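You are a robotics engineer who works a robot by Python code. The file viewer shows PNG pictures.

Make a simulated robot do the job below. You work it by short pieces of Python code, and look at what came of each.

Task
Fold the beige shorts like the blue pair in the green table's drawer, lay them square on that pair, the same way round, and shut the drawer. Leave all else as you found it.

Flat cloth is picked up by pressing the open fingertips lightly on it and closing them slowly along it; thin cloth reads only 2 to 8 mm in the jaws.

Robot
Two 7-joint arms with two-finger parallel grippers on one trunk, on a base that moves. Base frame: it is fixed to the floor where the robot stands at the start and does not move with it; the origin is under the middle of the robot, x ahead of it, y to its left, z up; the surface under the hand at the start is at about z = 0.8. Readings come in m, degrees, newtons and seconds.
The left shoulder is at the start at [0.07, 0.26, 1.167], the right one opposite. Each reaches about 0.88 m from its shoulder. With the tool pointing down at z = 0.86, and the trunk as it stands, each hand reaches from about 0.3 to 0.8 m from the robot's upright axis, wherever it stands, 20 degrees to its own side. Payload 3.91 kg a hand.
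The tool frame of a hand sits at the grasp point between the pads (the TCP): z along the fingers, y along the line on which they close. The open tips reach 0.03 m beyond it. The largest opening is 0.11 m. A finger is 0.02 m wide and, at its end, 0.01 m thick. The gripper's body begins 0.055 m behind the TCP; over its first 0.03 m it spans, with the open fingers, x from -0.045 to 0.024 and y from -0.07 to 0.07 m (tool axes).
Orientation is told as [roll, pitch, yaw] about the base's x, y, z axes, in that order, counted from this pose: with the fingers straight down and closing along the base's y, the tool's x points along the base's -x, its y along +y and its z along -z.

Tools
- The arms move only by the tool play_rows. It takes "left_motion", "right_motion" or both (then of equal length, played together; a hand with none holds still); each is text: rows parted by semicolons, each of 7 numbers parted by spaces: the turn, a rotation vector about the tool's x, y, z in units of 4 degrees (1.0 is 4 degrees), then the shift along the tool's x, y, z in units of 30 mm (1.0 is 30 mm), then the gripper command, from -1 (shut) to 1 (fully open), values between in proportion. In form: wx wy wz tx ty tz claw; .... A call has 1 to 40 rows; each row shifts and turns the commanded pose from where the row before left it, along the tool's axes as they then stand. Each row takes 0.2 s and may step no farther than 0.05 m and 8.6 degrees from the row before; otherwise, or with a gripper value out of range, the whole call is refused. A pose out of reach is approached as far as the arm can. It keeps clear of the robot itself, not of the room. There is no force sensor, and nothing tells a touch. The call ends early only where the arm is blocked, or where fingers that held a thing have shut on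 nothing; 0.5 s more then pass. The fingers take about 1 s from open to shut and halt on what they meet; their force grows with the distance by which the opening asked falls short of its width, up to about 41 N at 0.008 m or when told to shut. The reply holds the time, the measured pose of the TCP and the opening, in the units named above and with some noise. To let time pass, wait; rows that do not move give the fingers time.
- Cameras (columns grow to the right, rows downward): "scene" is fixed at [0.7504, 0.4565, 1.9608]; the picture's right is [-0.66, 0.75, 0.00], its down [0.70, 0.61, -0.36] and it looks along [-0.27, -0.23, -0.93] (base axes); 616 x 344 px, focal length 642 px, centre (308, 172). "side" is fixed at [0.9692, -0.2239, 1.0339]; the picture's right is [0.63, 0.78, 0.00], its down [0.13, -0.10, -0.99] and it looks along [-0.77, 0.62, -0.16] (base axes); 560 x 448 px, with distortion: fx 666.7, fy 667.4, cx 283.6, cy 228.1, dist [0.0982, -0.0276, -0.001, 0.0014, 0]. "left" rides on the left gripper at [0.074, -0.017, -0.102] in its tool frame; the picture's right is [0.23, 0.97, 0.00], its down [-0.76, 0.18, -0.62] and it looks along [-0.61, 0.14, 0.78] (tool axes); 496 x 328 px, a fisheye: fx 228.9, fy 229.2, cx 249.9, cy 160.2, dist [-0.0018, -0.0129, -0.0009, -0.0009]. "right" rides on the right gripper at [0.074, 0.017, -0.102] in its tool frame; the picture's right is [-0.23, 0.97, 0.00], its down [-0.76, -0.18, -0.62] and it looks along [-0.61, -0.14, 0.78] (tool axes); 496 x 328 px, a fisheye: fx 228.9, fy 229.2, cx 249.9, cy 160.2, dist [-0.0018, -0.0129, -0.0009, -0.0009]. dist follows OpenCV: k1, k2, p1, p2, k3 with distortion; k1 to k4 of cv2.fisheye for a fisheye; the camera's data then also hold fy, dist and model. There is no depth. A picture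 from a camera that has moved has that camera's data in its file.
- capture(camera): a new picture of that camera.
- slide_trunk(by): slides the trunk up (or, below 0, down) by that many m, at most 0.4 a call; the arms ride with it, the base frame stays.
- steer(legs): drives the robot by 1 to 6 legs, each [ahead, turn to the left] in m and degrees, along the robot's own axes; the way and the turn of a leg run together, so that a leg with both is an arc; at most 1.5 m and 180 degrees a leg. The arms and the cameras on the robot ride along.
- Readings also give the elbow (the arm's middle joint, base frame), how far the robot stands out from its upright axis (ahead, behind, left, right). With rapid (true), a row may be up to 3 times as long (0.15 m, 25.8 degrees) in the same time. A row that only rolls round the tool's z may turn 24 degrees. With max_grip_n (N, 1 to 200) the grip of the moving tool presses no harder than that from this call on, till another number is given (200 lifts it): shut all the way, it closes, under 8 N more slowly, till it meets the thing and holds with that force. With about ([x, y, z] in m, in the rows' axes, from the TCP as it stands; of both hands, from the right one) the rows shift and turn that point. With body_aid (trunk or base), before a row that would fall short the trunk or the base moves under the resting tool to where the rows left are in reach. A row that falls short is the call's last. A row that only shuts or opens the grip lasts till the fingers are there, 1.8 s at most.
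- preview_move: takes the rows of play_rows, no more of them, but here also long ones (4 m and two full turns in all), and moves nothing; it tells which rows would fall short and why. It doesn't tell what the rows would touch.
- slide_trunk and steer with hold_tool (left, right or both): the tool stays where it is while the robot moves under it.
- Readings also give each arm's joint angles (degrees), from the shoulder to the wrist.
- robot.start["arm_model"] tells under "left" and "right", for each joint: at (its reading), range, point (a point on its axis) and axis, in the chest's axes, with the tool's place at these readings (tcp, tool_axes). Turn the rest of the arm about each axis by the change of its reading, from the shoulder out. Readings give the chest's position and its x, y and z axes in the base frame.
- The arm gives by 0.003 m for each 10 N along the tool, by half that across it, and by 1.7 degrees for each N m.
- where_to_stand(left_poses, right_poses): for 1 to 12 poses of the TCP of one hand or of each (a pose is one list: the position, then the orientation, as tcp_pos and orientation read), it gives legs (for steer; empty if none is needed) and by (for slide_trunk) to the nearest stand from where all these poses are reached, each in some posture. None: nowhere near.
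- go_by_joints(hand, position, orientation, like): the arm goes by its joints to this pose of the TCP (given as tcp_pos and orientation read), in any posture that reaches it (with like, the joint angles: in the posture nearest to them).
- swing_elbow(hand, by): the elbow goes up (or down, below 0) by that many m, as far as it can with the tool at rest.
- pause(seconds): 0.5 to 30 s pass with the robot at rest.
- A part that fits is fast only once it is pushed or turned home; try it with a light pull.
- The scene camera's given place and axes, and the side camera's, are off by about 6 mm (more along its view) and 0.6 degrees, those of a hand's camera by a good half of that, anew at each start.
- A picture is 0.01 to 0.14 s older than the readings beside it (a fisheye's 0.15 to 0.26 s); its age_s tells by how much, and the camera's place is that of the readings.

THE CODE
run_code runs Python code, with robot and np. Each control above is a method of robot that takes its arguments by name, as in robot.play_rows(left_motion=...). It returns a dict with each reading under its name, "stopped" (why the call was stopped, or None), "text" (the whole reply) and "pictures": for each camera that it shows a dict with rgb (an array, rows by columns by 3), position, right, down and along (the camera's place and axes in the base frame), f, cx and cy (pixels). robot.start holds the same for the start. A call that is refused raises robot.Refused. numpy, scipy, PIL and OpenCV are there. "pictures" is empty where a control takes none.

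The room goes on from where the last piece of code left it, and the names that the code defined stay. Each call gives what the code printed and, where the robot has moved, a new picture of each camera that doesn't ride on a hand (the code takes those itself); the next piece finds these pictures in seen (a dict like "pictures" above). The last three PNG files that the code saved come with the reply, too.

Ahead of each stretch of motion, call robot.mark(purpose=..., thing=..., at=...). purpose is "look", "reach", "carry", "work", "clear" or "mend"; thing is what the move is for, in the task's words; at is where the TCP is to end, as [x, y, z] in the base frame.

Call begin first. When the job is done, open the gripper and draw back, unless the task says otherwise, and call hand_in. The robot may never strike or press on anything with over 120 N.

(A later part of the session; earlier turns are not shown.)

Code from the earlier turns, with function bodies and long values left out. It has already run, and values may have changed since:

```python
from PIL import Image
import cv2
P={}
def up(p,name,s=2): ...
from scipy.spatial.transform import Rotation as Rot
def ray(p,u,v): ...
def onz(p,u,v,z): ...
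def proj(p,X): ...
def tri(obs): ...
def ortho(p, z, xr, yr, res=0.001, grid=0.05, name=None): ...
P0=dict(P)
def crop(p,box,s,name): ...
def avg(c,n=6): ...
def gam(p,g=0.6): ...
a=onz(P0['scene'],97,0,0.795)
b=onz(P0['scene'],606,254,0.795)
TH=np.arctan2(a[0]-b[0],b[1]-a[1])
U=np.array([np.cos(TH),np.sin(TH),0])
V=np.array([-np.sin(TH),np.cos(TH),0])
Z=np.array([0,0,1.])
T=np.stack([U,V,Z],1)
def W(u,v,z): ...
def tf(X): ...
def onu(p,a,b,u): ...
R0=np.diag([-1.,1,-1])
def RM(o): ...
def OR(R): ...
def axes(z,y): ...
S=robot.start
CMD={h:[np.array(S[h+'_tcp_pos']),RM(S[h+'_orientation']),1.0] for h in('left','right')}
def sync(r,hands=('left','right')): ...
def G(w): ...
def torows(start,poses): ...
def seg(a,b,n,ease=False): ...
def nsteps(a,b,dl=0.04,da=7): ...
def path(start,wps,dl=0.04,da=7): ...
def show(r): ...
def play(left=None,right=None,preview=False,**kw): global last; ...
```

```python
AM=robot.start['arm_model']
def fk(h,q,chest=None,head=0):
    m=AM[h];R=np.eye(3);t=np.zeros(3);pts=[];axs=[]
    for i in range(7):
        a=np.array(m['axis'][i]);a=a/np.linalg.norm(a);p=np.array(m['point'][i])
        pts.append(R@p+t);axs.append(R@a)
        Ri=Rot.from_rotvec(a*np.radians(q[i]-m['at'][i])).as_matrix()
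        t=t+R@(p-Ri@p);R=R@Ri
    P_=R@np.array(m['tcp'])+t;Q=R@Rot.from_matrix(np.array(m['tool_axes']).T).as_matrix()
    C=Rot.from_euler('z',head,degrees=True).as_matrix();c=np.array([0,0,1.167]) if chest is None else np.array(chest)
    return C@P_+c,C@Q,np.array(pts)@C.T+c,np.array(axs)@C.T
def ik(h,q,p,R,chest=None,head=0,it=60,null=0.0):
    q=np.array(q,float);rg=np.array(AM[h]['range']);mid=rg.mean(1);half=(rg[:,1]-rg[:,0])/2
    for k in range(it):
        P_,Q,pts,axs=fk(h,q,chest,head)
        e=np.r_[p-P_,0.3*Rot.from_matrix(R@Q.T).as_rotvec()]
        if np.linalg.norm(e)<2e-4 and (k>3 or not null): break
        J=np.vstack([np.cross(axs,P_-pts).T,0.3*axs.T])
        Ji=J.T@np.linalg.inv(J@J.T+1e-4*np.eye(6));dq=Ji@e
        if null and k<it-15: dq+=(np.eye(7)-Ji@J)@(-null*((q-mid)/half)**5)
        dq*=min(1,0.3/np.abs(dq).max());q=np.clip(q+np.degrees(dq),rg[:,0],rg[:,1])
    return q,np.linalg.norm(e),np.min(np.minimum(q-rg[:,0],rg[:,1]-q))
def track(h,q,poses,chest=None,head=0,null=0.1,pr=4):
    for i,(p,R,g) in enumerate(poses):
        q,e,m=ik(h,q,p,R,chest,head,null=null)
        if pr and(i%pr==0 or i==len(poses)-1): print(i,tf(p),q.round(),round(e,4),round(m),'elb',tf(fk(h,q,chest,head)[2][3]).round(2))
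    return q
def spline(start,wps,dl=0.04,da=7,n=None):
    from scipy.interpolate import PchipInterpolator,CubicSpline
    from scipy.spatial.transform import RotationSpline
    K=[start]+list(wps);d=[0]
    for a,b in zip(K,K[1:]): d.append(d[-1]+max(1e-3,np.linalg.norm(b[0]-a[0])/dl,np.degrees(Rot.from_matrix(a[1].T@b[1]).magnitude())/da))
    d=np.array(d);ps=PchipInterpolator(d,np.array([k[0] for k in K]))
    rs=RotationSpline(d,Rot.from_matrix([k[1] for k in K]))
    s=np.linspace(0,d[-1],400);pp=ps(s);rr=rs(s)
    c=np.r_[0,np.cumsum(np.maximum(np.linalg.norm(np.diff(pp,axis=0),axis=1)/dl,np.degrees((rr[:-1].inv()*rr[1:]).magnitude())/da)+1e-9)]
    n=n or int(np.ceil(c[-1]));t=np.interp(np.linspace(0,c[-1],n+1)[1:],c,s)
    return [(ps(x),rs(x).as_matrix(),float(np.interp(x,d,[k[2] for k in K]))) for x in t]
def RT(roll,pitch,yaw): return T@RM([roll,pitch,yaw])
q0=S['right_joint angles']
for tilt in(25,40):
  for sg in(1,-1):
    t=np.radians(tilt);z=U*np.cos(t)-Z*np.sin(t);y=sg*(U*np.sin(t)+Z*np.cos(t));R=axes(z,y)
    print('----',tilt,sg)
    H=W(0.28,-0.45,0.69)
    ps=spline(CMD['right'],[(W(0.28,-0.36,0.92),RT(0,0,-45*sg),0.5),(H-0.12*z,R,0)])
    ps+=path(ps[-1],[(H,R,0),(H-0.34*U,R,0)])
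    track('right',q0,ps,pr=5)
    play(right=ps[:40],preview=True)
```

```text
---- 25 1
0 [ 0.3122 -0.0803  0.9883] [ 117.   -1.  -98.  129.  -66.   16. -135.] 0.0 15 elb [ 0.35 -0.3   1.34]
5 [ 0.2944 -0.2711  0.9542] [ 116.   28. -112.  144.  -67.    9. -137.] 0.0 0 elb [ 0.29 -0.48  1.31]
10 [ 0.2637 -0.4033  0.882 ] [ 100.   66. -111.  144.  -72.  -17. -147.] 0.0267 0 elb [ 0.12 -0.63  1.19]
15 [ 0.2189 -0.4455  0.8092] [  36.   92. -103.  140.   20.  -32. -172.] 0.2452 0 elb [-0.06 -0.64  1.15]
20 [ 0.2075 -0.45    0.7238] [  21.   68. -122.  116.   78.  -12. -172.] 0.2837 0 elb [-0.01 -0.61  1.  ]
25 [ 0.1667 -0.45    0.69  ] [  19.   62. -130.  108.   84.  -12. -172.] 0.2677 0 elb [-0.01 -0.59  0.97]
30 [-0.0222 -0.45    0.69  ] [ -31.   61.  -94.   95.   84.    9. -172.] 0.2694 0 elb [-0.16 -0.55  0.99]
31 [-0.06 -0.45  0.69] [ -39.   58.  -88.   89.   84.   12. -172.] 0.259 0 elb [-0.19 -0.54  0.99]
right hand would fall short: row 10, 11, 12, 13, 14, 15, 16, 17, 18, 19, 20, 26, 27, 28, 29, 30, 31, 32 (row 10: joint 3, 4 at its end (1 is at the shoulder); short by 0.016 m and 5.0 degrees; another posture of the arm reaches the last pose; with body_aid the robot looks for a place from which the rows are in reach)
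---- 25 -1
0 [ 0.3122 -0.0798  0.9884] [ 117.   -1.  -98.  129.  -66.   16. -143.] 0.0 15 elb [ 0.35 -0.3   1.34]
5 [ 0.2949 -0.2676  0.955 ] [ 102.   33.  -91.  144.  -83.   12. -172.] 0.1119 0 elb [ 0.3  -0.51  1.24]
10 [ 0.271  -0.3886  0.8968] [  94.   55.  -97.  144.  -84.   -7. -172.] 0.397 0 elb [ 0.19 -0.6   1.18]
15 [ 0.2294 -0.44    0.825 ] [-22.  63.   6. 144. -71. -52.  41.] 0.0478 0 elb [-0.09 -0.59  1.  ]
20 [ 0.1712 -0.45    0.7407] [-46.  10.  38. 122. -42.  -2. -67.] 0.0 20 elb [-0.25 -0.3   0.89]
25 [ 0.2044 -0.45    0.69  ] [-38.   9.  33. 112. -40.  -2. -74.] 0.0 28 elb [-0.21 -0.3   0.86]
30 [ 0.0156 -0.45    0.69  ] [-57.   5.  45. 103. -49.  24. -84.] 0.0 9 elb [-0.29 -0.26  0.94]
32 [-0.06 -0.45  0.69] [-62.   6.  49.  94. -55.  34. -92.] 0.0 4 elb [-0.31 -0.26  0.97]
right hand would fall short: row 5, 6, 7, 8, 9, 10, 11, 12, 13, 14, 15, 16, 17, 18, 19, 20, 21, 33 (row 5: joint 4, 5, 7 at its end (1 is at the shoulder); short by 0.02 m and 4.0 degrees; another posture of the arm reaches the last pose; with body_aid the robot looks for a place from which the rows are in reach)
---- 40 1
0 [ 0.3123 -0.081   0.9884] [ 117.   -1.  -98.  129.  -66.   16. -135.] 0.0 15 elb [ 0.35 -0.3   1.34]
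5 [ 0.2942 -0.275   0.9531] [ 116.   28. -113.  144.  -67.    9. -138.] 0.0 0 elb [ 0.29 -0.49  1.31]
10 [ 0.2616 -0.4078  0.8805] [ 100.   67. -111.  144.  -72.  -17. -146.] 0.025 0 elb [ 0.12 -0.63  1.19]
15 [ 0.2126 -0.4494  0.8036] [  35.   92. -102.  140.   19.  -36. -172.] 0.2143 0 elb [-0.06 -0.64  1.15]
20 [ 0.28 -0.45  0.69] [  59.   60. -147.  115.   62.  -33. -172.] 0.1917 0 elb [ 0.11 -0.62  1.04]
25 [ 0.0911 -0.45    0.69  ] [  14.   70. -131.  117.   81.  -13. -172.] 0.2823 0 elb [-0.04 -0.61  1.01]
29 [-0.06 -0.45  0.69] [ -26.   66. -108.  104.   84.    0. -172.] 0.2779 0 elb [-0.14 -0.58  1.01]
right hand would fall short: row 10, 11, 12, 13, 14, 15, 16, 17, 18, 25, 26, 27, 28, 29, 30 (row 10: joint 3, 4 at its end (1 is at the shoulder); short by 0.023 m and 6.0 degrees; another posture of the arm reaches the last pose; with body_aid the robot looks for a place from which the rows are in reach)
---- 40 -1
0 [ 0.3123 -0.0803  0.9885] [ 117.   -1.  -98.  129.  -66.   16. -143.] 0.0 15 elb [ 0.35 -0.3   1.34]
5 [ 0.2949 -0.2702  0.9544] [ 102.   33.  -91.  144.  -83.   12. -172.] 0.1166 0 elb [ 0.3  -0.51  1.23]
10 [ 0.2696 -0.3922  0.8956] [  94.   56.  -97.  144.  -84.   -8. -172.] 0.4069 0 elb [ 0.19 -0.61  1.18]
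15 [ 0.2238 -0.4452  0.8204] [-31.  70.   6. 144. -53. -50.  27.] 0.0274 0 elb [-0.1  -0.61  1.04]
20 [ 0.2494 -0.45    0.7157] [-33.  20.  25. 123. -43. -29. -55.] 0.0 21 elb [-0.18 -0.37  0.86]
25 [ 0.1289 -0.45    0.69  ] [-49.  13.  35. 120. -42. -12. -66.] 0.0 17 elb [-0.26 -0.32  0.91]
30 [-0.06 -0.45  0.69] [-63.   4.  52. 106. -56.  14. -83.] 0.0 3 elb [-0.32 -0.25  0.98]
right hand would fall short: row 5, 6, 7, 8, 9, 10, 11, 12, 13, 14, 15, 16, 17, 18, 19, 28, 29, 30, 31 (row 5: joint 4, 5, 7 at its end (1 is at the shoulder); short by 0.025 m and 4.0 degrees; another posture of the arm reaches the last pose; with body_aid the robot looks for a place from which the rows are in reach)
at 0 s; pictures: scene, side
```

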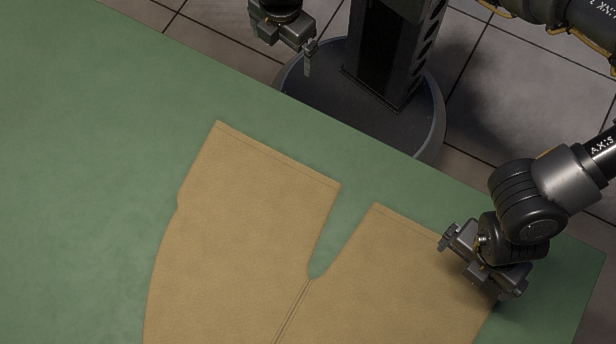

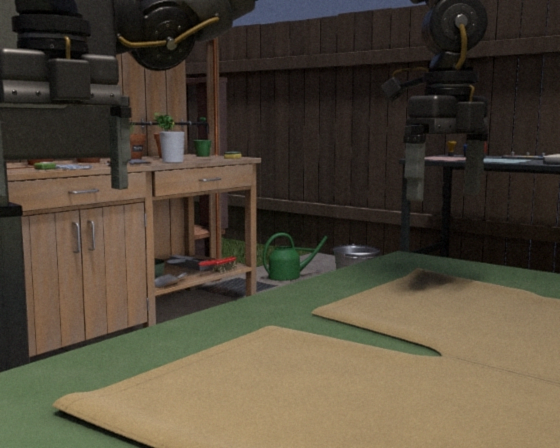

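```python
X=np.array([1.,0,0])
ortho(P0['scene'],0.0,(-1.3,0.5),(-1.0,1.0),0.0025,0.2,'a.png')
for back in(0.25,0.35):
 for tilt in(30,45):
  for sg in(1,-1):
    t=np.radians(tilt);z=U*np.cos(t)-Z*np.sin(t);y=sg*(U*np.sin(t)+Z*np.cos(t));R=axes(z,y)
    print('----',back,tilt,sg)
    H=W(0.28,-0.45,0.69)+back*X
    ps=spline(CMD['right'],[(H-0.14*z,R,0)])
    n=len(ps)
    ps+=path(ps[-1],[(H,R,0),(H-0.34*U,R,0)])
    print(n,len(ps))
    if sg==1: track('right',q0,ps,pr=5)
    play(right=ps[:40],preview=True)
```

```text
---- 0.25 30 1
14 27
0 [ 0.3202 -0.0745  0.9763] [ 116.   -1.  -99.  131.  -66.    9. -132.] 0.0 13 elb [ 0.36 -0.3   1.33]
5 [ 0.3521 -0.239   0.8931] [ 100.   30. -115.  144.  -64.  -37. -130.] 0.0164 0 elb [ 0.31 -0.5   1.22]
10 [ 0.3841 -0.4035  0.8099] [  44.   71.  -83.  128.   -5.  -41. -172.] 0.1561 0 elb [ 0.05 -0.63  1.06]
15 [ 0.4639 -0.5021  0.725 ] [  75.   51. -147.   94.   44.  -30. -172.] 0.0481 0 elb [ 0.19 -0.6   1.08]
20 [ 0.4112 -0.5021  0.69  ] [  67.   52. -147.   93.   55.  -29. -172.] 0.0843 0 elb [ 0.17 -0.59  1.05]
25 [ 0.2223 -0.5021  0.69  ] [  46.   64. -147.  104.   79.  -17. -172.] 0.1926 0 elb [ 0.05 -0.62  1.02]
26 [ 0.1845 -0.5021  0.69  ] [  38.   65. -147.  105.   84.  -15. -172.] 0.2021 0 elb [ 0.03 -0.62  1.01]
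right hand would fall short: row 5, 10, 11, 12, 13, 14, 15, 16, 17, 18, 20, 21, 22, 23, 24, 25, 26, 27 (row 5: joint 3, 4 at its end (1 is at the shoulder); short by 0.005 m and 1.0 degrees; another posture of the arm reaches the last pose; with body_aid the robot looks for a place from which the rows are in reach)
---- 0.25 30 -1
17 30
right hand would fall short: row 11, 12, 13, 14, 15, 16, 17, 18, 19, 20, 21, 22, 23, 24, 25, 26, 27, 28, 29, 30 (row 11: joint 3, 4, 5, 7 at its end (1 is at the shoulder); short by 0.031 m and 7.0 degrees; another posture of the arm reaches the last pose; with body_aid the robot looks for a place from which the rows are in reach)
---- 0.25 45 1
13 26
0 [ 0.3224 -0.0771  0.9772] [ 116.   -1.  -99.  130.  -66.   10. -132.] 0.0 14 elb [ 0.36 -0.3   1.33]
5 [ 0.3654 -0.2542  0.8988] [ 103.   32. -114.  141.  -63.  -27. -132.] 0.0 3 elb [ 0.3  -0.51  1.23]
10 [ 0.4083 -0.4313  0.8204] [  69.   68.  -97.  124.  -31.  -37. -172.] 0.0074 0 elb [ 0.1  -0.63  1.1 ]
15 [ 0.4998 -0.5021  0.7147] [  72.   54. -124.   91.    3.  -25. -171.] 0.0 1 elb [ 0.18 -0.6   1.08]
20 [ 0.3734 -0.5021  0.69  ] [  75.   59. -147.  104.   30.  -31. -172.] 0.0499 0 elb [ 0.14 -0.62  1.09]
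25 [ 0.1845 -0.5021  0.69  ] [  52.   74. -147.  115.   57.  -22. -172.] 0.189 0 elb [ 0.02 -0.64  1.07]
right hand would fall short: row 21, 22, 23, 24, 25, 26 (row 21: joint 3, 7 at its end (1 is at the shoulder); short by 0.04 m and 1.0 degrees; another posture of the arm reaches the last pose; with body_aid the robot looks for a place from which the rows are in reach)
---- 0.25 45 -1
16 29
right hand would fall short: row 6, 7, 8, 9, 10, 11, 12, 13, 14, 15, 16, 17, 18, 19, 20, 22, 23, 24, 25, 26, 27, 28, 29 (row 6: joint 5, 7 at its end (1 is at the shoulder); short by 0.011 m and 2.0 degrees; another posture of the arm reaches the last pose; with body_aid the robot looks for a place from which the rows are in reach)
---- 0.35 30 1
15 28
0 [ 0.3263 -0.0737  0.9774] [ 116.   -1.  -99.  129.  -66.   10. -134.] 0.0 15 elb [ 0.36 -0.3   1.33]
5 [ 0.3887 -0.2342  0.8997] [ 101.   31. -112.  138.  -61.  -29. -140.] 0.0 6 elb [ 0.31 -0.5   1.22]
10 [ 0.4511 -0.3946  0.8221] [  97.   54. -143.  120.    2.  -36. -172.] 0.0501 0 elb [ 0.19 -0.61  1.17]
15 [ 0.5314 -0.523   0.7425] [  76.   49. -140.   85.   30.  -24. -171.] 0.0001 1 elb [ 0.2  -0.59  1.08]
20 [ 0.5467 -0.523   0.69  ] [  66.   44. -133.   72.   30.  -20. -170.] 0.0 2 elb [ 0.21 -0.57  1.03]
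25 [ 0.3579 -0.523   0.69  ] [  63.   58. -147.   96.   60.  -24. -172.] 0.1103 0 elb [ 0.13 -0.61  1.05]
27 [ 0.2823 -0.523   0.69  ] [  55.   63. -147.  100.   69.  -19. -172.] 0.1511 0 elb [ 0.08 -0.62  1.04]
right hand would fall short: row 10, 11, 12, 13, 14, 15, 21, 22, 23, 24, 25, 26, 27, 28 (row 10: joint 3, 7 at its end (1 is at the shoulder); short by 0.015 m and 2.0 degrees; another posture of the arm reaches the last pose; with body_aid the robot looks for a place from which the rows are in reach)
---- 0.35 30 -1
17 30
right hand would fall short: row 7, 8, 9, 10, 11, 15, 16, 17, 18, 19, 20, 21, 22, 23, 24, 25, 26, 27, 28, 29, 30 (row 7: joint 5, 7 at its end (1 is at the shoulder); short by 0.029 m and 6.0 degrees; another posture of the arm reaches the last pose; with body_aid the robot looks for a place from which the rows are in reach)
---- 0.35 45 1
15 28
0 [ 0.3278 -0.0737  0.9793] [ 116.   -1.  -99.  128.  -66.   11. -135.] 0.0 16 elb [ 0.36 -0.3   1.33]
5 [ 0.3976 -0.2342  0.9113] [ 105.   28. -112.  133.  -62.  -18. -139.] 0.0 11 elb [ 0.31 -0.49  1.25]
10 [ 0.4674 -0.3946  0.8434] [  85.   56. -106.  117.  -42.  -30. -166.] 0.0001 6 elb [ 0.18 -0.61  1.14]
15 [ 0.5481 -0.523   0.7642] [  74.   54. -112.   87.  -10.  -19. -171.] 0.0 1 elb [ 0.18 -0.6   1.09]
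20 [ 0.5467 -0.523   0.69  ] [  71.   46. -125.   75.    3.  -16. -167.] 0.0 5 elb [ 0.21 -0.57  1.06]
25 [ 0.3579 -0.523   0.69  ] [  75.   62. -147.  103.   31.  -27. -172.] 0.058 0 elb [ 0.12 -0.63  1.09]
27 [ 0.2823 -0.523   0.69  ] [  69.   69. -147.  109.   40.  -25. -172.] 0.1166 0 elb [ 0.07 -0.64  1.09]
right hand would fall short: row 25, 26, 27, 28 (row 25: joint 3, 7 at its end (1 is at the shoulder); short by 0.018 m and 0.0 degrees; another posture of the arm reaches the last pose; with body_aid the robot looks for a place from which the rows are in reach)
---- 0.35 45 -1
16 29
right hand would fall short: row 5, 6, 7, 8, 9, 10, 11, 12, 15, 16, 17, 18, 19, 20, 21, 22, 23, 24, 25, 26, 27, 28, 29 (row 5: joint 7 at its end (1 is at the shoulder); short by 0.019 m and 4.0 degrees; another posture of the arm reaches the last pose; with body_aid the robot looks for a place from which the rows are in reach)
at 0 s; pictures: scene, side, a.png
```

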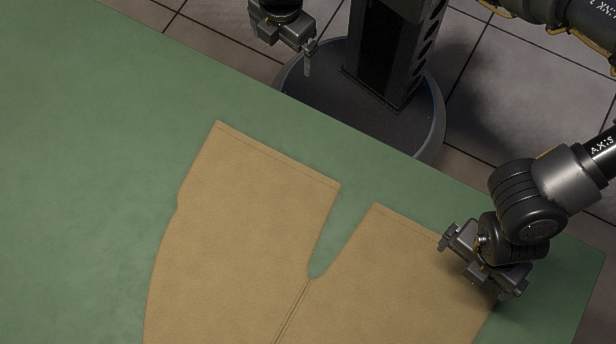

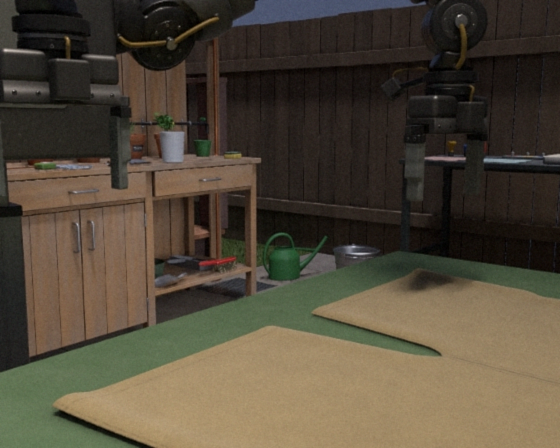

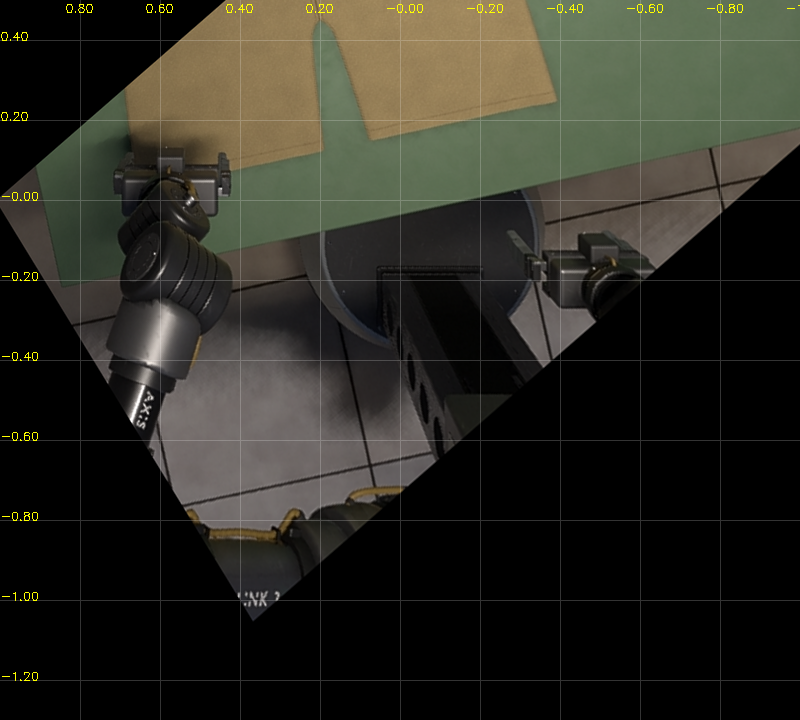

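```python
def Rz(a): return Rot.from_euler('z',a,degrees=True).as_matrix()
def arc(base,ahead,turn):
    x,y,h=base;h0=np.radians(h);t=np.radians(turn)
    if abs(t)<1e-6: return(x+ahead*np.cos(h0),y+ahead*np.sin(h0),h)
    r=ahead/t;return(x+r*(np.sin(h0+t)-np.sin(h0)),y-r*(np.cos(h0+t)-np.cos(h0)),h+turn)
def emu(pose,base,cur=(0,0,0),dz=0):
    C=Rz(cur[2]-base[2]);return(C@(pose[0]-np.array([base[0],base[1],dz]))+np.array([cur[0],cur[1],0]),C@pose[1],pose[2])
def pv(left=None,right=None):
    a={}
    if left: a['left_motion']=torows(CMD['left'],left)
    if right: a['right_motion']=torows(CMD['right'],right)
    return robot.preview_move(**a)['text']
def handleR(tilt,obl=0,sg=1):
    t=np.radians(tilt);z=U*np.cos(t)-Z*np.sin(t);y=sg*(U*np.sin(t)+Z*np.cos(t));R=axes(z,y)
    return R@Rot.from_euler('y',obl,degrees=True).as_matrix()
for ahead,turn in[(0,-40),(0,-60),(-0.15,-35),(-0.15,-50),(-0.25,-35)]:
  base=arc((0,0,0),ahead,turn)
  for tilt in(35,45):
    R=handleR(tilt);z=R[:,2];H=W(0.28,-0.45,0.69)
    ps=spline(CMD['right'],[emu((H-0.14*z,R,0),base)]);n=len(ps)
    ps+=path(ps[-1],[emu((H,R,0),base),emu((H-0.36*U,R,0),base)])
    q=np.array(q0);ms=[]
    for p_,R_,g in ps:
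        q,e,m=ik('right',q,p_,R_,null=0.1);ms.append(m if e<0.002 else -1)
    print(ahead,turn,tilt,n,len(ps),'margin',round(min(ms)),q.round(),pv(right=ps[:40])[:150])
```

```text
0 -40 35 10 23 margin -1 [  64.   65. -147.  109.   44.    7. -172.] right hand would fall short: row 8, 9, 10, 15, 16, 17, 18, 19, 20, 21, 22, 23 (row 8: joint 7 at its end (1 is at the shoulder); short by 0.033 m and 
0 -40 45 9 22 margin -1 [  70.   68. -147.  115.   29.   -4. -172.] right hand would fall short: row 8, 9, 15, 16, 17, 18, 19, 20, 21, 22 (row 8: joint 3, 7 at its end (1 is at the shoulder); short by 0.005 m and 1.0 d
0 -60 35 9 22 margin -1 [  78.   41. -147.  102.   36.    8. -172.] right hand would fall short: row 8, 9, 15, 16, 17, 18, 19, 20, 21, 22 (row 8: joint 3, 7 at its end (1 is at the shoulder); short by 0.026 m and 6.0 d
0 -60 45 7 20 margin -1 [  83.   40. -147.  107.   23.   -1. -172.] right hand would fall short: row 13, 14, 15, 16, 17, 18, 19, 20 (row 13: joint 3, 7 at its end (1 is at the shoulder); short by 0.012 m and 1.0 degree
-0.15 -35 35 10 23 margin -1 [  72.   55. -147.  102.   43.   -1. -172.] right hand would fall short: row 9, 10, 16, 17, 18, 19, 20, 21, 22, 23 (row 9: joint 3, 7 at its end (1 is at the shoulder); short by 0.03 m and 5.0 d
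-0.15 -35 45 10 23 margin -1 [  78.   56. -147.  108.   28.   -9. -172.] right hand would fall short: row 18, 19, 20, 21, 22, 23 (row 18: joint 3, 7 at its end (1 is at the shoulder); short by 0.031 m and 0.0 degrees; anoth
-0.15 -50 35 10 23 margin -1 [  78.   37. -147.   92.   38.    3. -172.] right hand would fall short: row 18, 19, 20, 21, 22, 23 (row 18: joint 3, 7 at its end (1 is at the shoulder); short by 0.032 m and 1.0 degrees; anoth
-0.15 -50 45 10 23 margin -1 [  83.   36. -147.   97.   24.   -3. -172.] right hand would fall short: row 19, 20, 21, 22, 23 (row 19: joint 3, 7 at its end (1 is at the shoulder); short by 0.031 m and 0.0 degrees; another p
-0.25 -35 35 12 25 margin -1 [  88.  -23. -147.   51.   84.  115.  128.] right hand would fall short: row 16, 21, 22, 23, 24, 25 (row 16: joint 7 at its end (1 is at the shoulder); short by 0.006 m and 0.0 degrees; another 
-0.25 -35 45 12 25 margin -1 [  59.   -6. -147.    2.   84.  115.   78.] right hand would fall short: row 16, 22, 23, 24, 25 (row 16: the arm is stretched; short by 0.008 m and 0.0 degrees; another posture of the arm reache
at 0 s; pictures: scene, side
```

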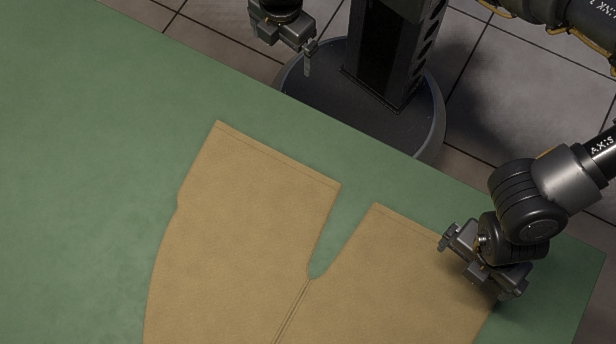

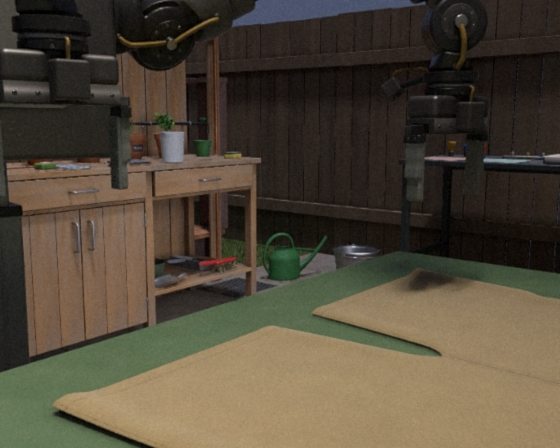

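```python
import time,itertools
def rod(a,th):
    K=np.array([[0,-a[2],a[1]],[a[2],0,-a[0]],[-a[1],a[0],0]]);return np.eye(3)+np.sin(th)*K+(1-np.cos(th))*K@K
AMc={h:dict(ax=[np.array(a)/np.linalg.norm(a) for a in AM[h]['axis']],pt=np.array(AM[h]['point']),at=np.array(AM[h]['at']),tcp=np.array(AM[h]['tcp']),R=Rot.from_matrix(np.array(AM[h]['tool_axes']).T).as_matrix()) for h in AM}
def fk(h,q,chest=None,head=0):
    m=AMc[h];R=rod(Z,np.radians(head));t=np.array([0,0,1.167]) if chest is None else np.array(chest,float);pts=[];axs=[]
    dq=np.radians(q-m['at'])
    for i in range(7):
        a=m['ax'][i];p=m['pt'][i]
        pts.append(R@p+t);axs.append(R@a);Ri=rod(a,dq[i])
        t=t+R@(p-Ri@p);R=R@Ri
    return R@m['tcp']+t,R@m['R'],np.array(pts),np.array(axs)
res=[];t0=time.time()
for (ahead,turn),dz,tilt,obl in itertools.product([(0,-30),(0,-60),(-0.2,-20),(-0.2,-40),(-0.35,0),(-0.35,-20)],(0,-0.12),(35,45),(-25,0,25)):
    base=arc((0,0,0),ahead,turn)
    R=handleR(tilt,obl);z=R[:,2];H=W(0.28,-0.45,0.69)
    ps=spline(CMD['right'],[emu((H-0.14*z,R,0),base,dz=dz)],dl=0.1,da=20)
    ps+=path(ps[-1],[emu((H,R,0),base,dz=dz),emu((H-0.36*U,R,0),base,dz=dz)],dl=0.12)
    q=np.array(q0);ms=[]
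    for p_,R_,g in ps:
        q,e,m=ik('right',q,p_,R_,null=0.15,it=30);ms.append(m if e<0.002 else -1)
        if ms[-1]<0: break
    res.append((round(min(ms)),ahead,turn,dz,tilt,obl,q.round()))
res.sort(key=lambda r:-r[0])
for r in res[:15]: print(r)
print(time.time()-t0,tf(handleR(40,25)[:,2]))
```

```text
(-1, 0, -30, 0, 35, -25, array([ 111.,   -6., -119.,  144.,  -65.,  -34., -102.]))
(-1, 0, -30, 0, 35, 0, array([  47.,   52.,  -72.,  138.,  -48.,  -44., -172.]))
(-1, 0, -30, 0, 35, 25, array([  86.,   54., -123.,  121.,  -16.,   -4., -172.]))
(-1, 0, -30, 0, 45, -25, array([ 109.,   -7., -123.,  144.,  -68.,  -37.,  -95.]))
(-1, 0, -30, 0, 45, 0, array([  63.,   60., -106.,  128.,   -8.,  -37., -172.]))
(-1, 0, -30, 0, 45, 25, array([  88.,   51., -117.,  120.,  -29.,   -3., -172.]))
(-1, 0, -30, -0.12, 35, -25, array([ 120.,   -3., -113.,  144.,  -62.,  -25., -102.]))
(-1, 0, -30, -0.12, 35, 0, array([ 106.,   25., -108.,  144.,  -59.,  -26., -130.]))
(-1, 0, -30, -0.12, 35, 25, array([  83.,   61.,  -96.,  129.,  -39.,   -1., -172.]))
(-1, 0, -30, -0.12, 45, -25, array([ 120.,   -3., -117.,  144.,  -63.,  -27.,  -96.]))
(-1, 0, -30, -0.12, 45, 0, array([  97.,   42., -103.,  144.,  -58.,  -31., -139.]))
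(-1, 0, -30, -0.12, 45, 25, array([  90.,   65., -112.,  115.,  -25.,   14., -172.]))
(-1, 0, -60, 0, 35, -25, array([  87.,  -10., -147.,  115.,   55.,  -66., -172.]))
(-1, 0, -60, 0, 35, 0, array([  85.,   19., -109.,  119.,  -36.,  -25., -172.]))
(-1, 0, -60, 0, 35, 25, array([  96.,   15., -112.,  111.,  -40.,    3., -172.]))
0.9528489112854004 [ 0.6943  0.4226 -0.5826]
at 0 s; pictures: none, as the robot has not moved
```

```python
rng=np.random.default_rng(0)
def postures(h,poses,n=40,chest=None,head=0):
    rg=np.array(AM[h]['range']);out=[]
    for k in range(n):
        q=rg[:,0]+(rg[:,1]-rg[:,0])*(0.15+0.7*rng.random(7));ms=[];qs=[]
        for i,(p_,R_,g) in enumerate(poses):
            q,e,m=ik(h,q,p_,R_,chest,head,null=0.2,it=60 if i==0 else 30);ms.append(m if e<0.002 else -1);qs.append(q.round())
            if ms[-1]<0: break
        if min(ms)>=0: out.append((round(min(ms)),qs))
    out.sort(key=lambda r:-r[0]);return out
for (ahead,turn) in[(0,0),(-0.2,0),(0,-50),(-0.2,-30),(-0.35,0)]:
  base=arc((0,0,0),ahead,turn)
  for sg in(1,-1):
    R=handleR(35,0,sg);z=R[:,2];H=W(0.28,-0.45,0.69)
    ps=[emu((H-0.14*z,R,0),base)];ps+=path(ps[-1],[emu((H,R,0),base),emu((H-0.36*U,R,0),base)],dl=0.12)
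    o=postures('right',ps,30)
    print(ahead,turn,sg,len(o))
    seenq=[]
    for m,qs in o:
        if all(np.abs(qs[0]-s).max()>50 for s in seenq): seenq.append(qs[0]);print('   ',m,qs[0],qs[-1])
```

```text
0 0 1 10
    5 [-38.   6.  54. 133. -67. -15. 127.] [-61.   2.  57.  99. -63.  22.  90.]
    4 [140. 102. 129. 133.  55. -15. 127.] [124. 118. 116.  97.  76.  17. 138.]
    0 [  15.   80. -117.  133.   70.  -15.  127.] [-46.  63. -80.  95.  84.  13. 140.]
0 0 -1 20
    8 [-45.  77. -45. 133.  53. -15. -53.] [-56.  62. -65.  97.  76.  17. -42.]
    5 [-37.   5.  55. 133. -69. -15. -53.] [-61.   3.  56.  99. -62.  22. -90.]
    4 [140. 102. 129. 133.  55. -15. -53.] [124. 118. 115.  97.  76.  17. -42.]
    1 [  16.   80. -118.  133.   70.  -15.  -53.] [-47.  63. -79.  95.  83.  13. -40.]
-0.2 0 1 13
    22 [-10.  19.  31. 116. -61. -35. 132.] [-44.  10.  47. 111. -55.  -3. 109.]
    18 [  5.  73. -52. 118.  12. -29. 154.] [-45.  71. -46. 112.  50.  -2. 137.]
    8 [  53.   75. -113.  118.   29.  -30.  159.] [-15.  75. -87. 111.  64.  -5. 140.]
-0.2 0 -1 19
    26 [ -1.  71. -44. 118.   9. -29. -27.] [-38.  73. -56. 112.  54.  -3. -42.]
    19 [-12.  22.  28. 117. -58. -35. -47.] [-47.  13.  42. 112. -48.  -1. -69.]
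    17 [  45.   75. -103.  118.   26.  -30.  -21.] [ -6.  75. -98. 110.  67.  -6. -39.]
0 -50 1 5
    34 [ 23.  30. -42. 110. -45. -27. 137.] [-10.  54. -24. 108. -35.   3. 118.]
    20 [ 54.  40. -94. 111. -10. -22. 152.] [ 18.  67. -73. 108.  -5.   5. 128.]
0 -50 -1 18
    34 [ 31.  36. -57. 110. -34. -25. -38.] [  5.  64. -53. 108. -14.   5. -55.]
    33 [  66.   38. -113.  111.    2.  -22.  -23.] [ 36.  67. -99. 108.   6.   5. -48.]
-0.2 -30 1 11
    34 [ 27.  29. -30.  91. -42. -26. 135.] [-12.  44.  -8. 102. -37.  -5. 122.]
-0.2 -30 -1 17
    41 [  66.   42. -104.   94.   -2.  -16.  -13.] [ 35.  67. -95. 103.  14.  -2. -35.]
    39 [ 35.  37. -49.  93. -31. -21. -36.] [  2.  62. -44. 103.  -9.  -2. -45.]
    19 [ 21.   7.   7.  88. -65. -42. -67.] [-11.  29.  13. 100. -59. -12. -67.]
-0.35 0 1 18
    37 [ 11.  29.   6.  93. -44. -34. 130.] [-28.  23.  30. 107. -44. -15. 118.]
    14 [ 25.  56. -45.  95. -15. -24. 158.] [-36.  53.  -5. 108.  -1. -10. 135.]
    10 [ 39. -13.  81.  89. -68. -74.  67.] [-17.   9.  49. 104. -67. -23. 110.]
    2 [ 57. -21.  91.  95.  17. -83. -25.] [  49.   -8.  122.  108.    9. -112.  -48.]
    0 [ 69. -12. 102.  89.  67. -75. -83.] [  37.  -12.  100.  107.   45. -115.  -62.]
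-0.35 0 -1 26
    37 [  64.   62. -107.   95.    7.  -24.   -3.] [ 18.  75. -95. 107.  43. -15. -27.]
    36 [ 30.  59. -53.  95. -11. -24. -19.] [-11.  73. -57. 108.  32. -13. -32.]
    35 [ 11.  24.  14.  92. -49. -38. -56.] [-29.  25.  27. 107. -40. -14. -60.]
    7 [  45.  -16.   90.   91.  -59.  -79. -129.] [-18.  10.  48. 105. -66. -22. -70.]
    0 [ 83.  -0. 130.  89.  68. -59.  68.] [  36.  -12.   98.  106.   48. -115.  117.]
at 0 s; pictures: none, as the robot has not moved
```

```python
base=arc((0,0,0),-0.2,-30)
R=handleR(35,0,-1);z=R[:,2];H=W(0.28,-0.45,0.69)
qa,e,m=ik('right',[66,42,-104,94,-2,-16,-13],H-0.13*z,R,[base[0],base[1],1.167],base[2]);print(qa.round(),e,m)
for s in np.linspace(0,1,9):
    p_,R_,pts,_=fk('right',np.array(q0)*(1-s)+qa*s,[base[0],base[1],1.167],base[2]);print(tf(p_),tf(R_[:,2]).round(2),tf(pts[3]).round(2))
robot.mark(purpose='reach',thing="the green table's drawer handle",at=[float(x) for x in H-0.13*z])
r=robot.steer(legs=[[-0.2,-30]]);show(r);sync(r);last=r
P1={c:avg(c,4) for c in('left','right','scene')}
up(gam(P1['right'],0.8),'right.png');up(P1['left'],'left.png')
```

```text
[  65.   41. -104.   92.   -2.  -16.  -13.] 0.00015656813845544735 42.897036194170084
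[ 0.0744 -0.1029  0.9931] [-0. -0. -1.] [-0.   -0.32  1.33]
[ 0.1071 -0.091   0.9831] [ 0.06  0.24 -0.97] [-0.01 -0.36  1.29]
[ 0.1445 -0.0945  0.9749] [ 0.16  0.42 -0.89] [-0.03 -0.4   1.25]
[ 0.1827 -0.1165  0.9633] [ 0.29  0.53 -0.8 ] [-0.05 -0.43  1.21]
[ 0.2159 -0.1578  0.9437] [ 0.45  0.56 -0.7 ] [-0.08 -0.46  1.17]
[ 0.2374 -0.2164  0.913 ] [ 0.6   0.51 -0.62] [-0.11 -0.48  1.13]
[ 0.2407 -0.2885  0.8709] [ 0.72  0.39 -0.57] [-0.15 -0.49  1.09]
[ 0.2204 -0.3683  0.8197] [ 0.8   0.21 -0.56] [-0.2  -0.5   1.06]
[ 0.1734 -0.4499  0.7646] [ 0.82 -0.   -0.57] [-0.24 -0.5   1.03]
t 2.0 stopped None
left tbl [0.4668 0.2071 0.961 ] [-0.1, 0.2, -29.2] open 0.11 q [-29.2, 123.0, 10.3, 114.3, -57.6, 17.0, 130.8] elb [0.3509 0.3894 1.336 ]
right tbl [ 0.0772 -0.1011  0.992 ] [-0.2, 0.1, -29.2] open 0.11 q [116.4, -6.6, -95.0, 124.0, -68.3, 17.1, -137.2] elb [ 0.0038 -0.3178  1.33  ]
base [-0.1886, 0.047, -29.0] chest [-0.1904, 0.0497, 1.1668]
at 2 s; pictures: scene, side, right.png, left.png
```

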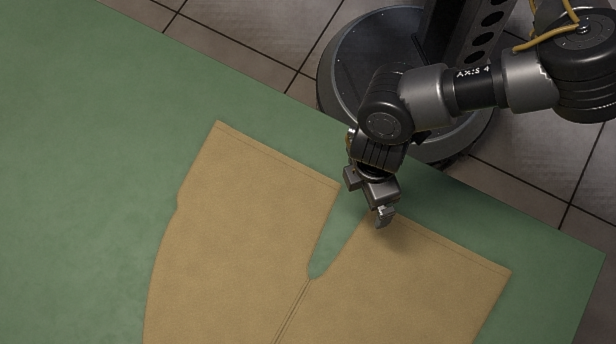

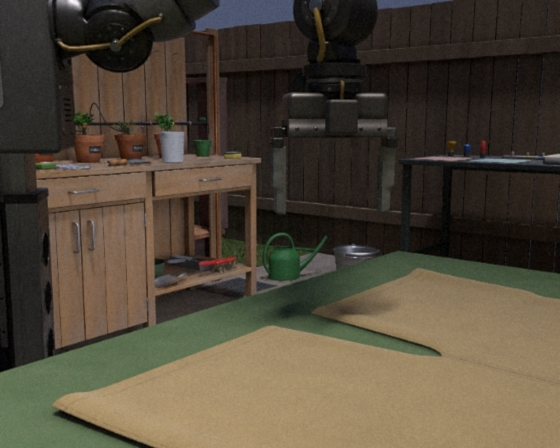

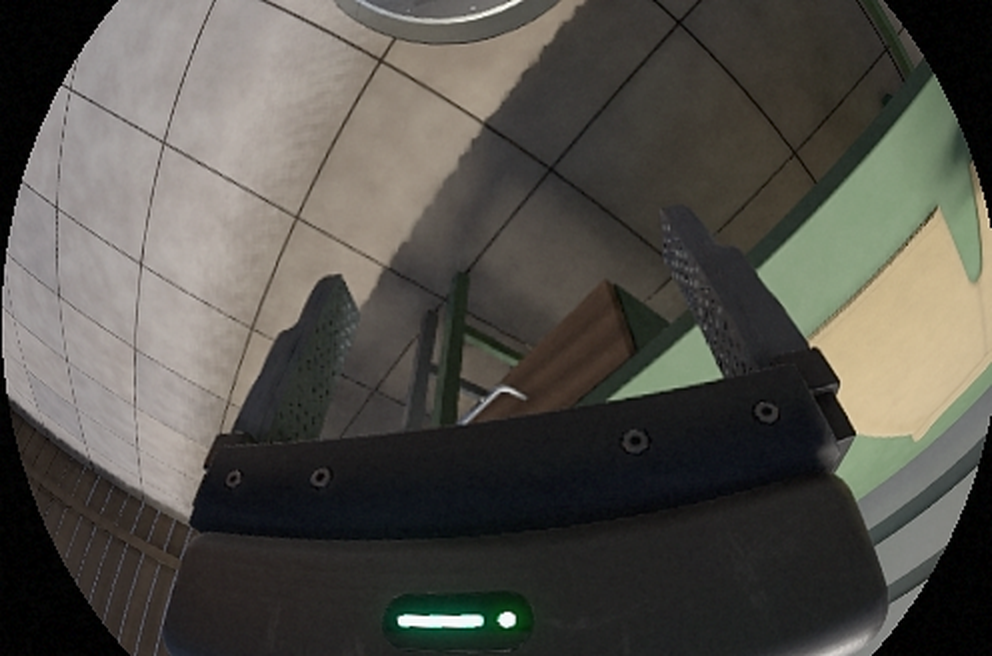

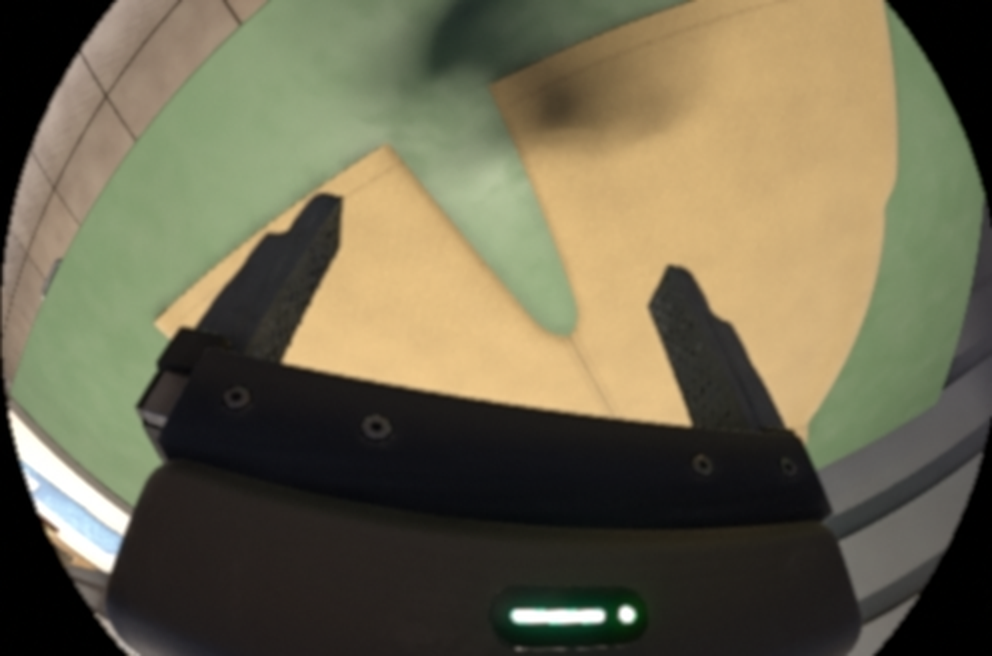

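```python
crop(gam(P1['right'],0.7),(210,120,360,230),8,'a.png')
print('root',*(lambda x:(tf(x[0]),x[1]))(tri([(P0['right'],114.6,125.9),(P1['right'],262.5,199)])))
print('bend',*(lambda x:(tf(x[0]),x[1]))(tri([(P0['right'],104.2,116.5),(P1['right'],250.5,194.5)])))
print('front bl',*(lambda x:(tf(x[0]),x[1]))(tri([(P0['right'],180.4,80.4),(P1['right'],303,139.5)])))
```

```text
root [ 0.3117 -0.376   0.7024] [0.0013, 0.0013]
bend [ 0.2795 -0.3844  0.6997] [0.0002, 0.0002]
front bl [ 0.3172 -0.2128  0.6251] [0.0003, 0.0003]
at 2 s; pictures: a.png
```

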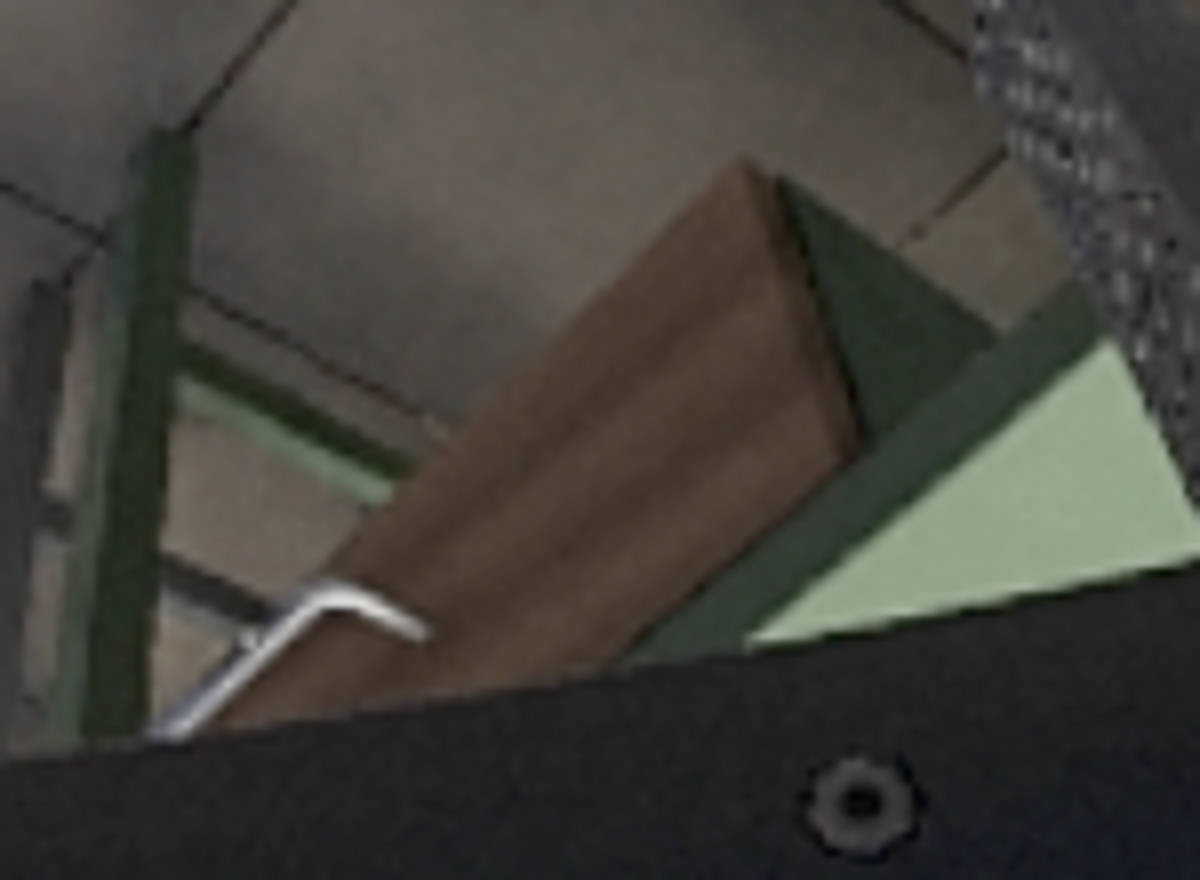

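```python
R=handleR(35,0,-1);z=R[:,2];H=W(0.279,-0.437,0.70)
pre=H-0.11*z
qa,e,m=ik('right',qa,pre,R,last['chest position'],-29.2)
robot.mark(purpose='reach',thing="the drawer's handle",at=[float(x) for x in pre])
r=robot.go_by_joints(hand='right',position=[float(x) for x in pre],orientation=[float(x) for x in OR(R)],like=[float(x) for x in qa]);show(r);sync(r);last=r
P2=avg('right',4)
up(gam(P2,0.8),'right.png')
print(proj(P2,[H,H+0.055*V,H-0.055*V]))
```

```text
t 4.9 stopped None
left tbl [0.4655 0.2075 0.962 ] [-0.1, 0.1, -29.2] open 0.11 q [-28.8, 123.0, 10.2, 114.3, -57.8, 17.1, 130.8] elb [0.3509 0.3894 1.336 ]
right tbl [ 0.1886 -0.4379  0.7626] [-55.0, -0.2, 102.1] open 0.11 q [64.8, 39.3, -103.1, 91.7, -2.4, -17.7, -12.3] elb [-0.2303 -0.5     1.027 ]
base [-0.1886, 0.0471, -29.1] chest [-0.1919, 0.0499, 1.1659]
[[249.73574805  85.67399784]
 [261.39004555 132.2456492 ]
 [235.45588922  31.54000736]]
at 5 s; pictures: scene, side, right.png
```

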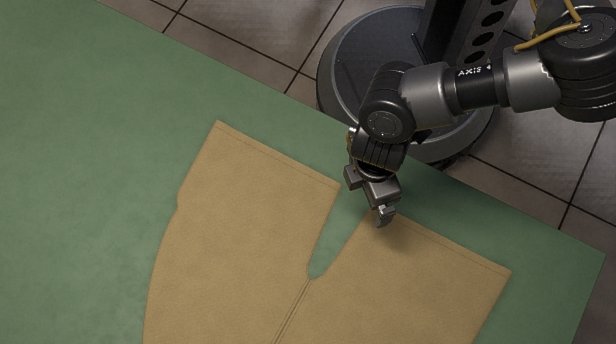

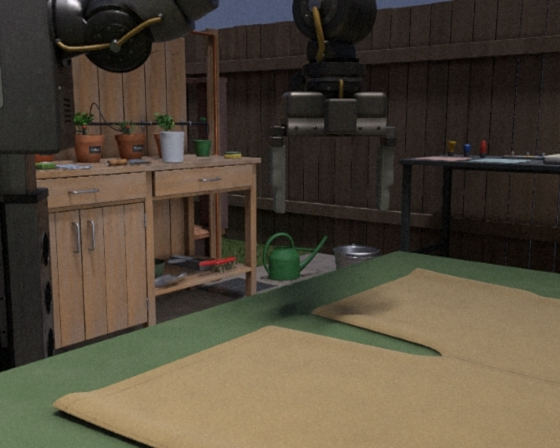

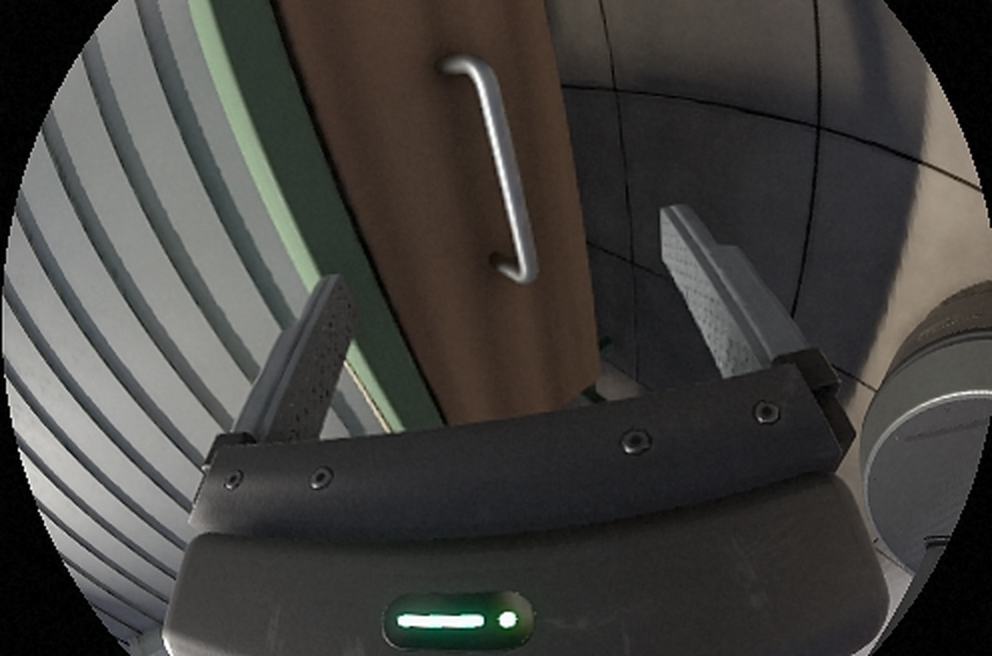

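```python
def tt(obs):
    x,e=tri(obs);print(tf(x),e);return x
b1=tt([(P0['right'],104.2,116.5),(P1['right'],251.5,194),(P2,264,137)])
b2=tt([(P0['right'],81,136.5),(P2,240,34)])
r1=tt([(P0['right'],114.6,125.9),(P1['right'],262.5,199),(P2,248.5,131)])
r2=tt([(P0['right'],88,145.5),(P2,222,33)])
print(tf(onu(P2,252.5,85,0.28)),tf(onz(P2,252.5,85,0.70)))
```

```text
[ 0.2776 -0.3788  0.7024] [0.0028, 0.0009, 0.0034]
[ 0.2789 -0.4905  0.6996] [0.0035, 0.0035]
[ 0.3102 -0.3743  0.7023] [0.0013, 0.0029, 0.0035]
[ 0.31   -0.4929  0.6997] [0.0024, 0.0024]
[ 0.28   -0.436   0.6962] [ 0.2737 -0.4386  0.7   ]
at 5 s; pictures: none, as the robot has not moved
```

```python
H=W(0.278,-0.436,0.698);RH=R;zH=z
g=H-0.014*zH
robot.mark(purpose='reach',thing="the drawer's handle",at=[float(x) for x in g])
go=G(0.032)
ps=[(H-d*zH,RH,gg) for d,gg in[(0.098,0.2),(0.083,go),(0.068,go),(0.054,go),(0.04,go),(0.028,go),(0.019,go),(0.014,go),(0.014,go),(0.014,-1)]]
r=play(right=ps)
up(gam(avg('right',2),0.8),'right.png')
```

```text
t 7.5 stopped None
left tbl [0.4655 0.2076 0.962 ] [-0.1, 0.1, -29.2] open 0.11 q [-28.9, 123.0, 10.2, 114.3, -57.8, 17.1, 130.8] elb [0.3509 0.3894 1.336 ]
right tbl [ 0.2665 -0.4354  0.7061] [-55.1, 0.2, 101.9] open 0.0098 q [60.5, 24.3, -101.6, 67.7, -1.3, -9.4, -13.0] elb [-0.1495 -0.4518  0.985 ]
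base [-0.1886, 0.0471, -29.1] chest [-0.192, 0.05, 1.166]
at 8 s; pictures: scene, side, right.png
```

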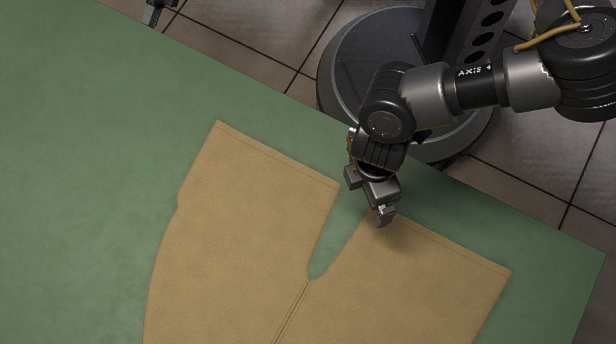

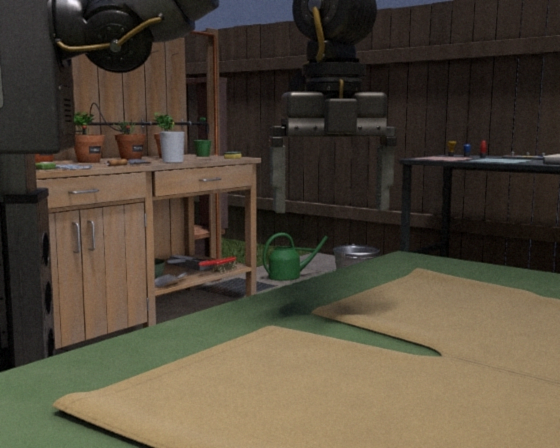

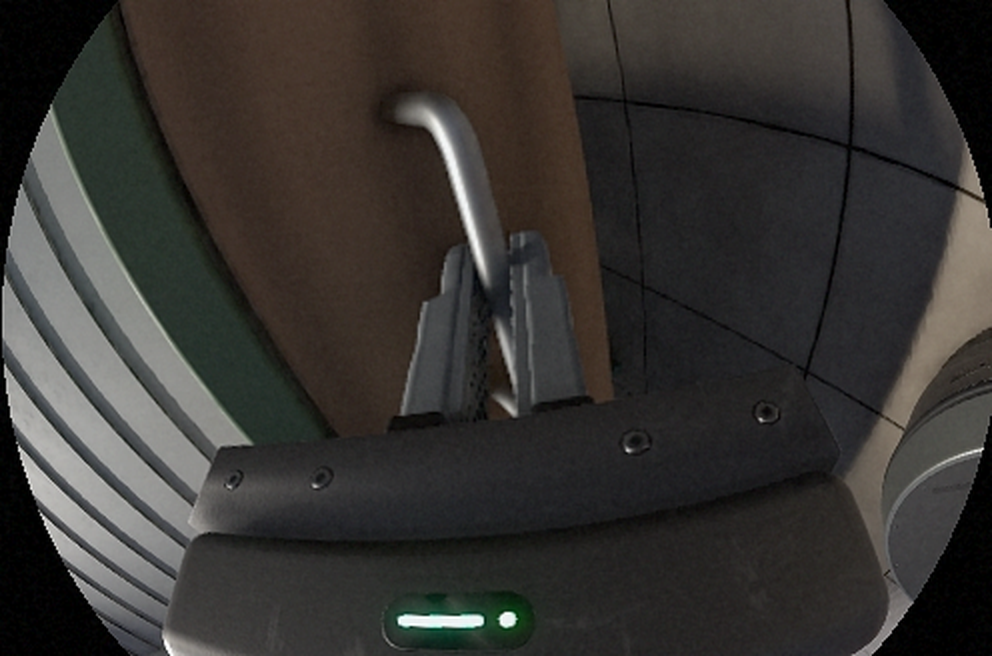

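```python
g0=g.copy()
robot.mark(purpose='work',thing="the green table's drawer (pull open)",at=[float(x) for x in g0-0.26*U])
ds=np.cumsum([0.005,0.01,0.015,0.02,0.025,0.025,0.025,0.025,0.025,0.025,0.025,0.02,0.015])
r=play(right=[(g0-d*U,RH,-1) for d in ds]);print(tf(CMD['right'][0]))
up(gam(avg('right',2),0.8),'right.png');up(avg('scene',3),'scene.png');up(avg('left',3),'left.png')
```

```text
t 10.5 stopped None
left tbl [0.467  0.2065 0.9612] [-0.1, 0.1, -29.2] open 0.11 q [-29.2, 123.0, 10.4, 114.2, -57.6, 17.0, 130.8] elb [0.3517 0.3882 1.336 ]
right tbl [ 0.0139 -0.4356  0.7064] [-55.6, 0.5, 101.8] open 0.0098 q [51.0, 57.7, -108.4, 103.5, 16.2, -12.7, -28.6] elb [-0.3691 -0.4939  1.017 ]
base [-0.1885, 0.047, -29.1] chest [-0.1906, 0.0499, 1.1671]
[ 0.0065 -0.436   0.706 ]
at 11 s; pictures: scene, side, right.png, scene.png, left.png
```

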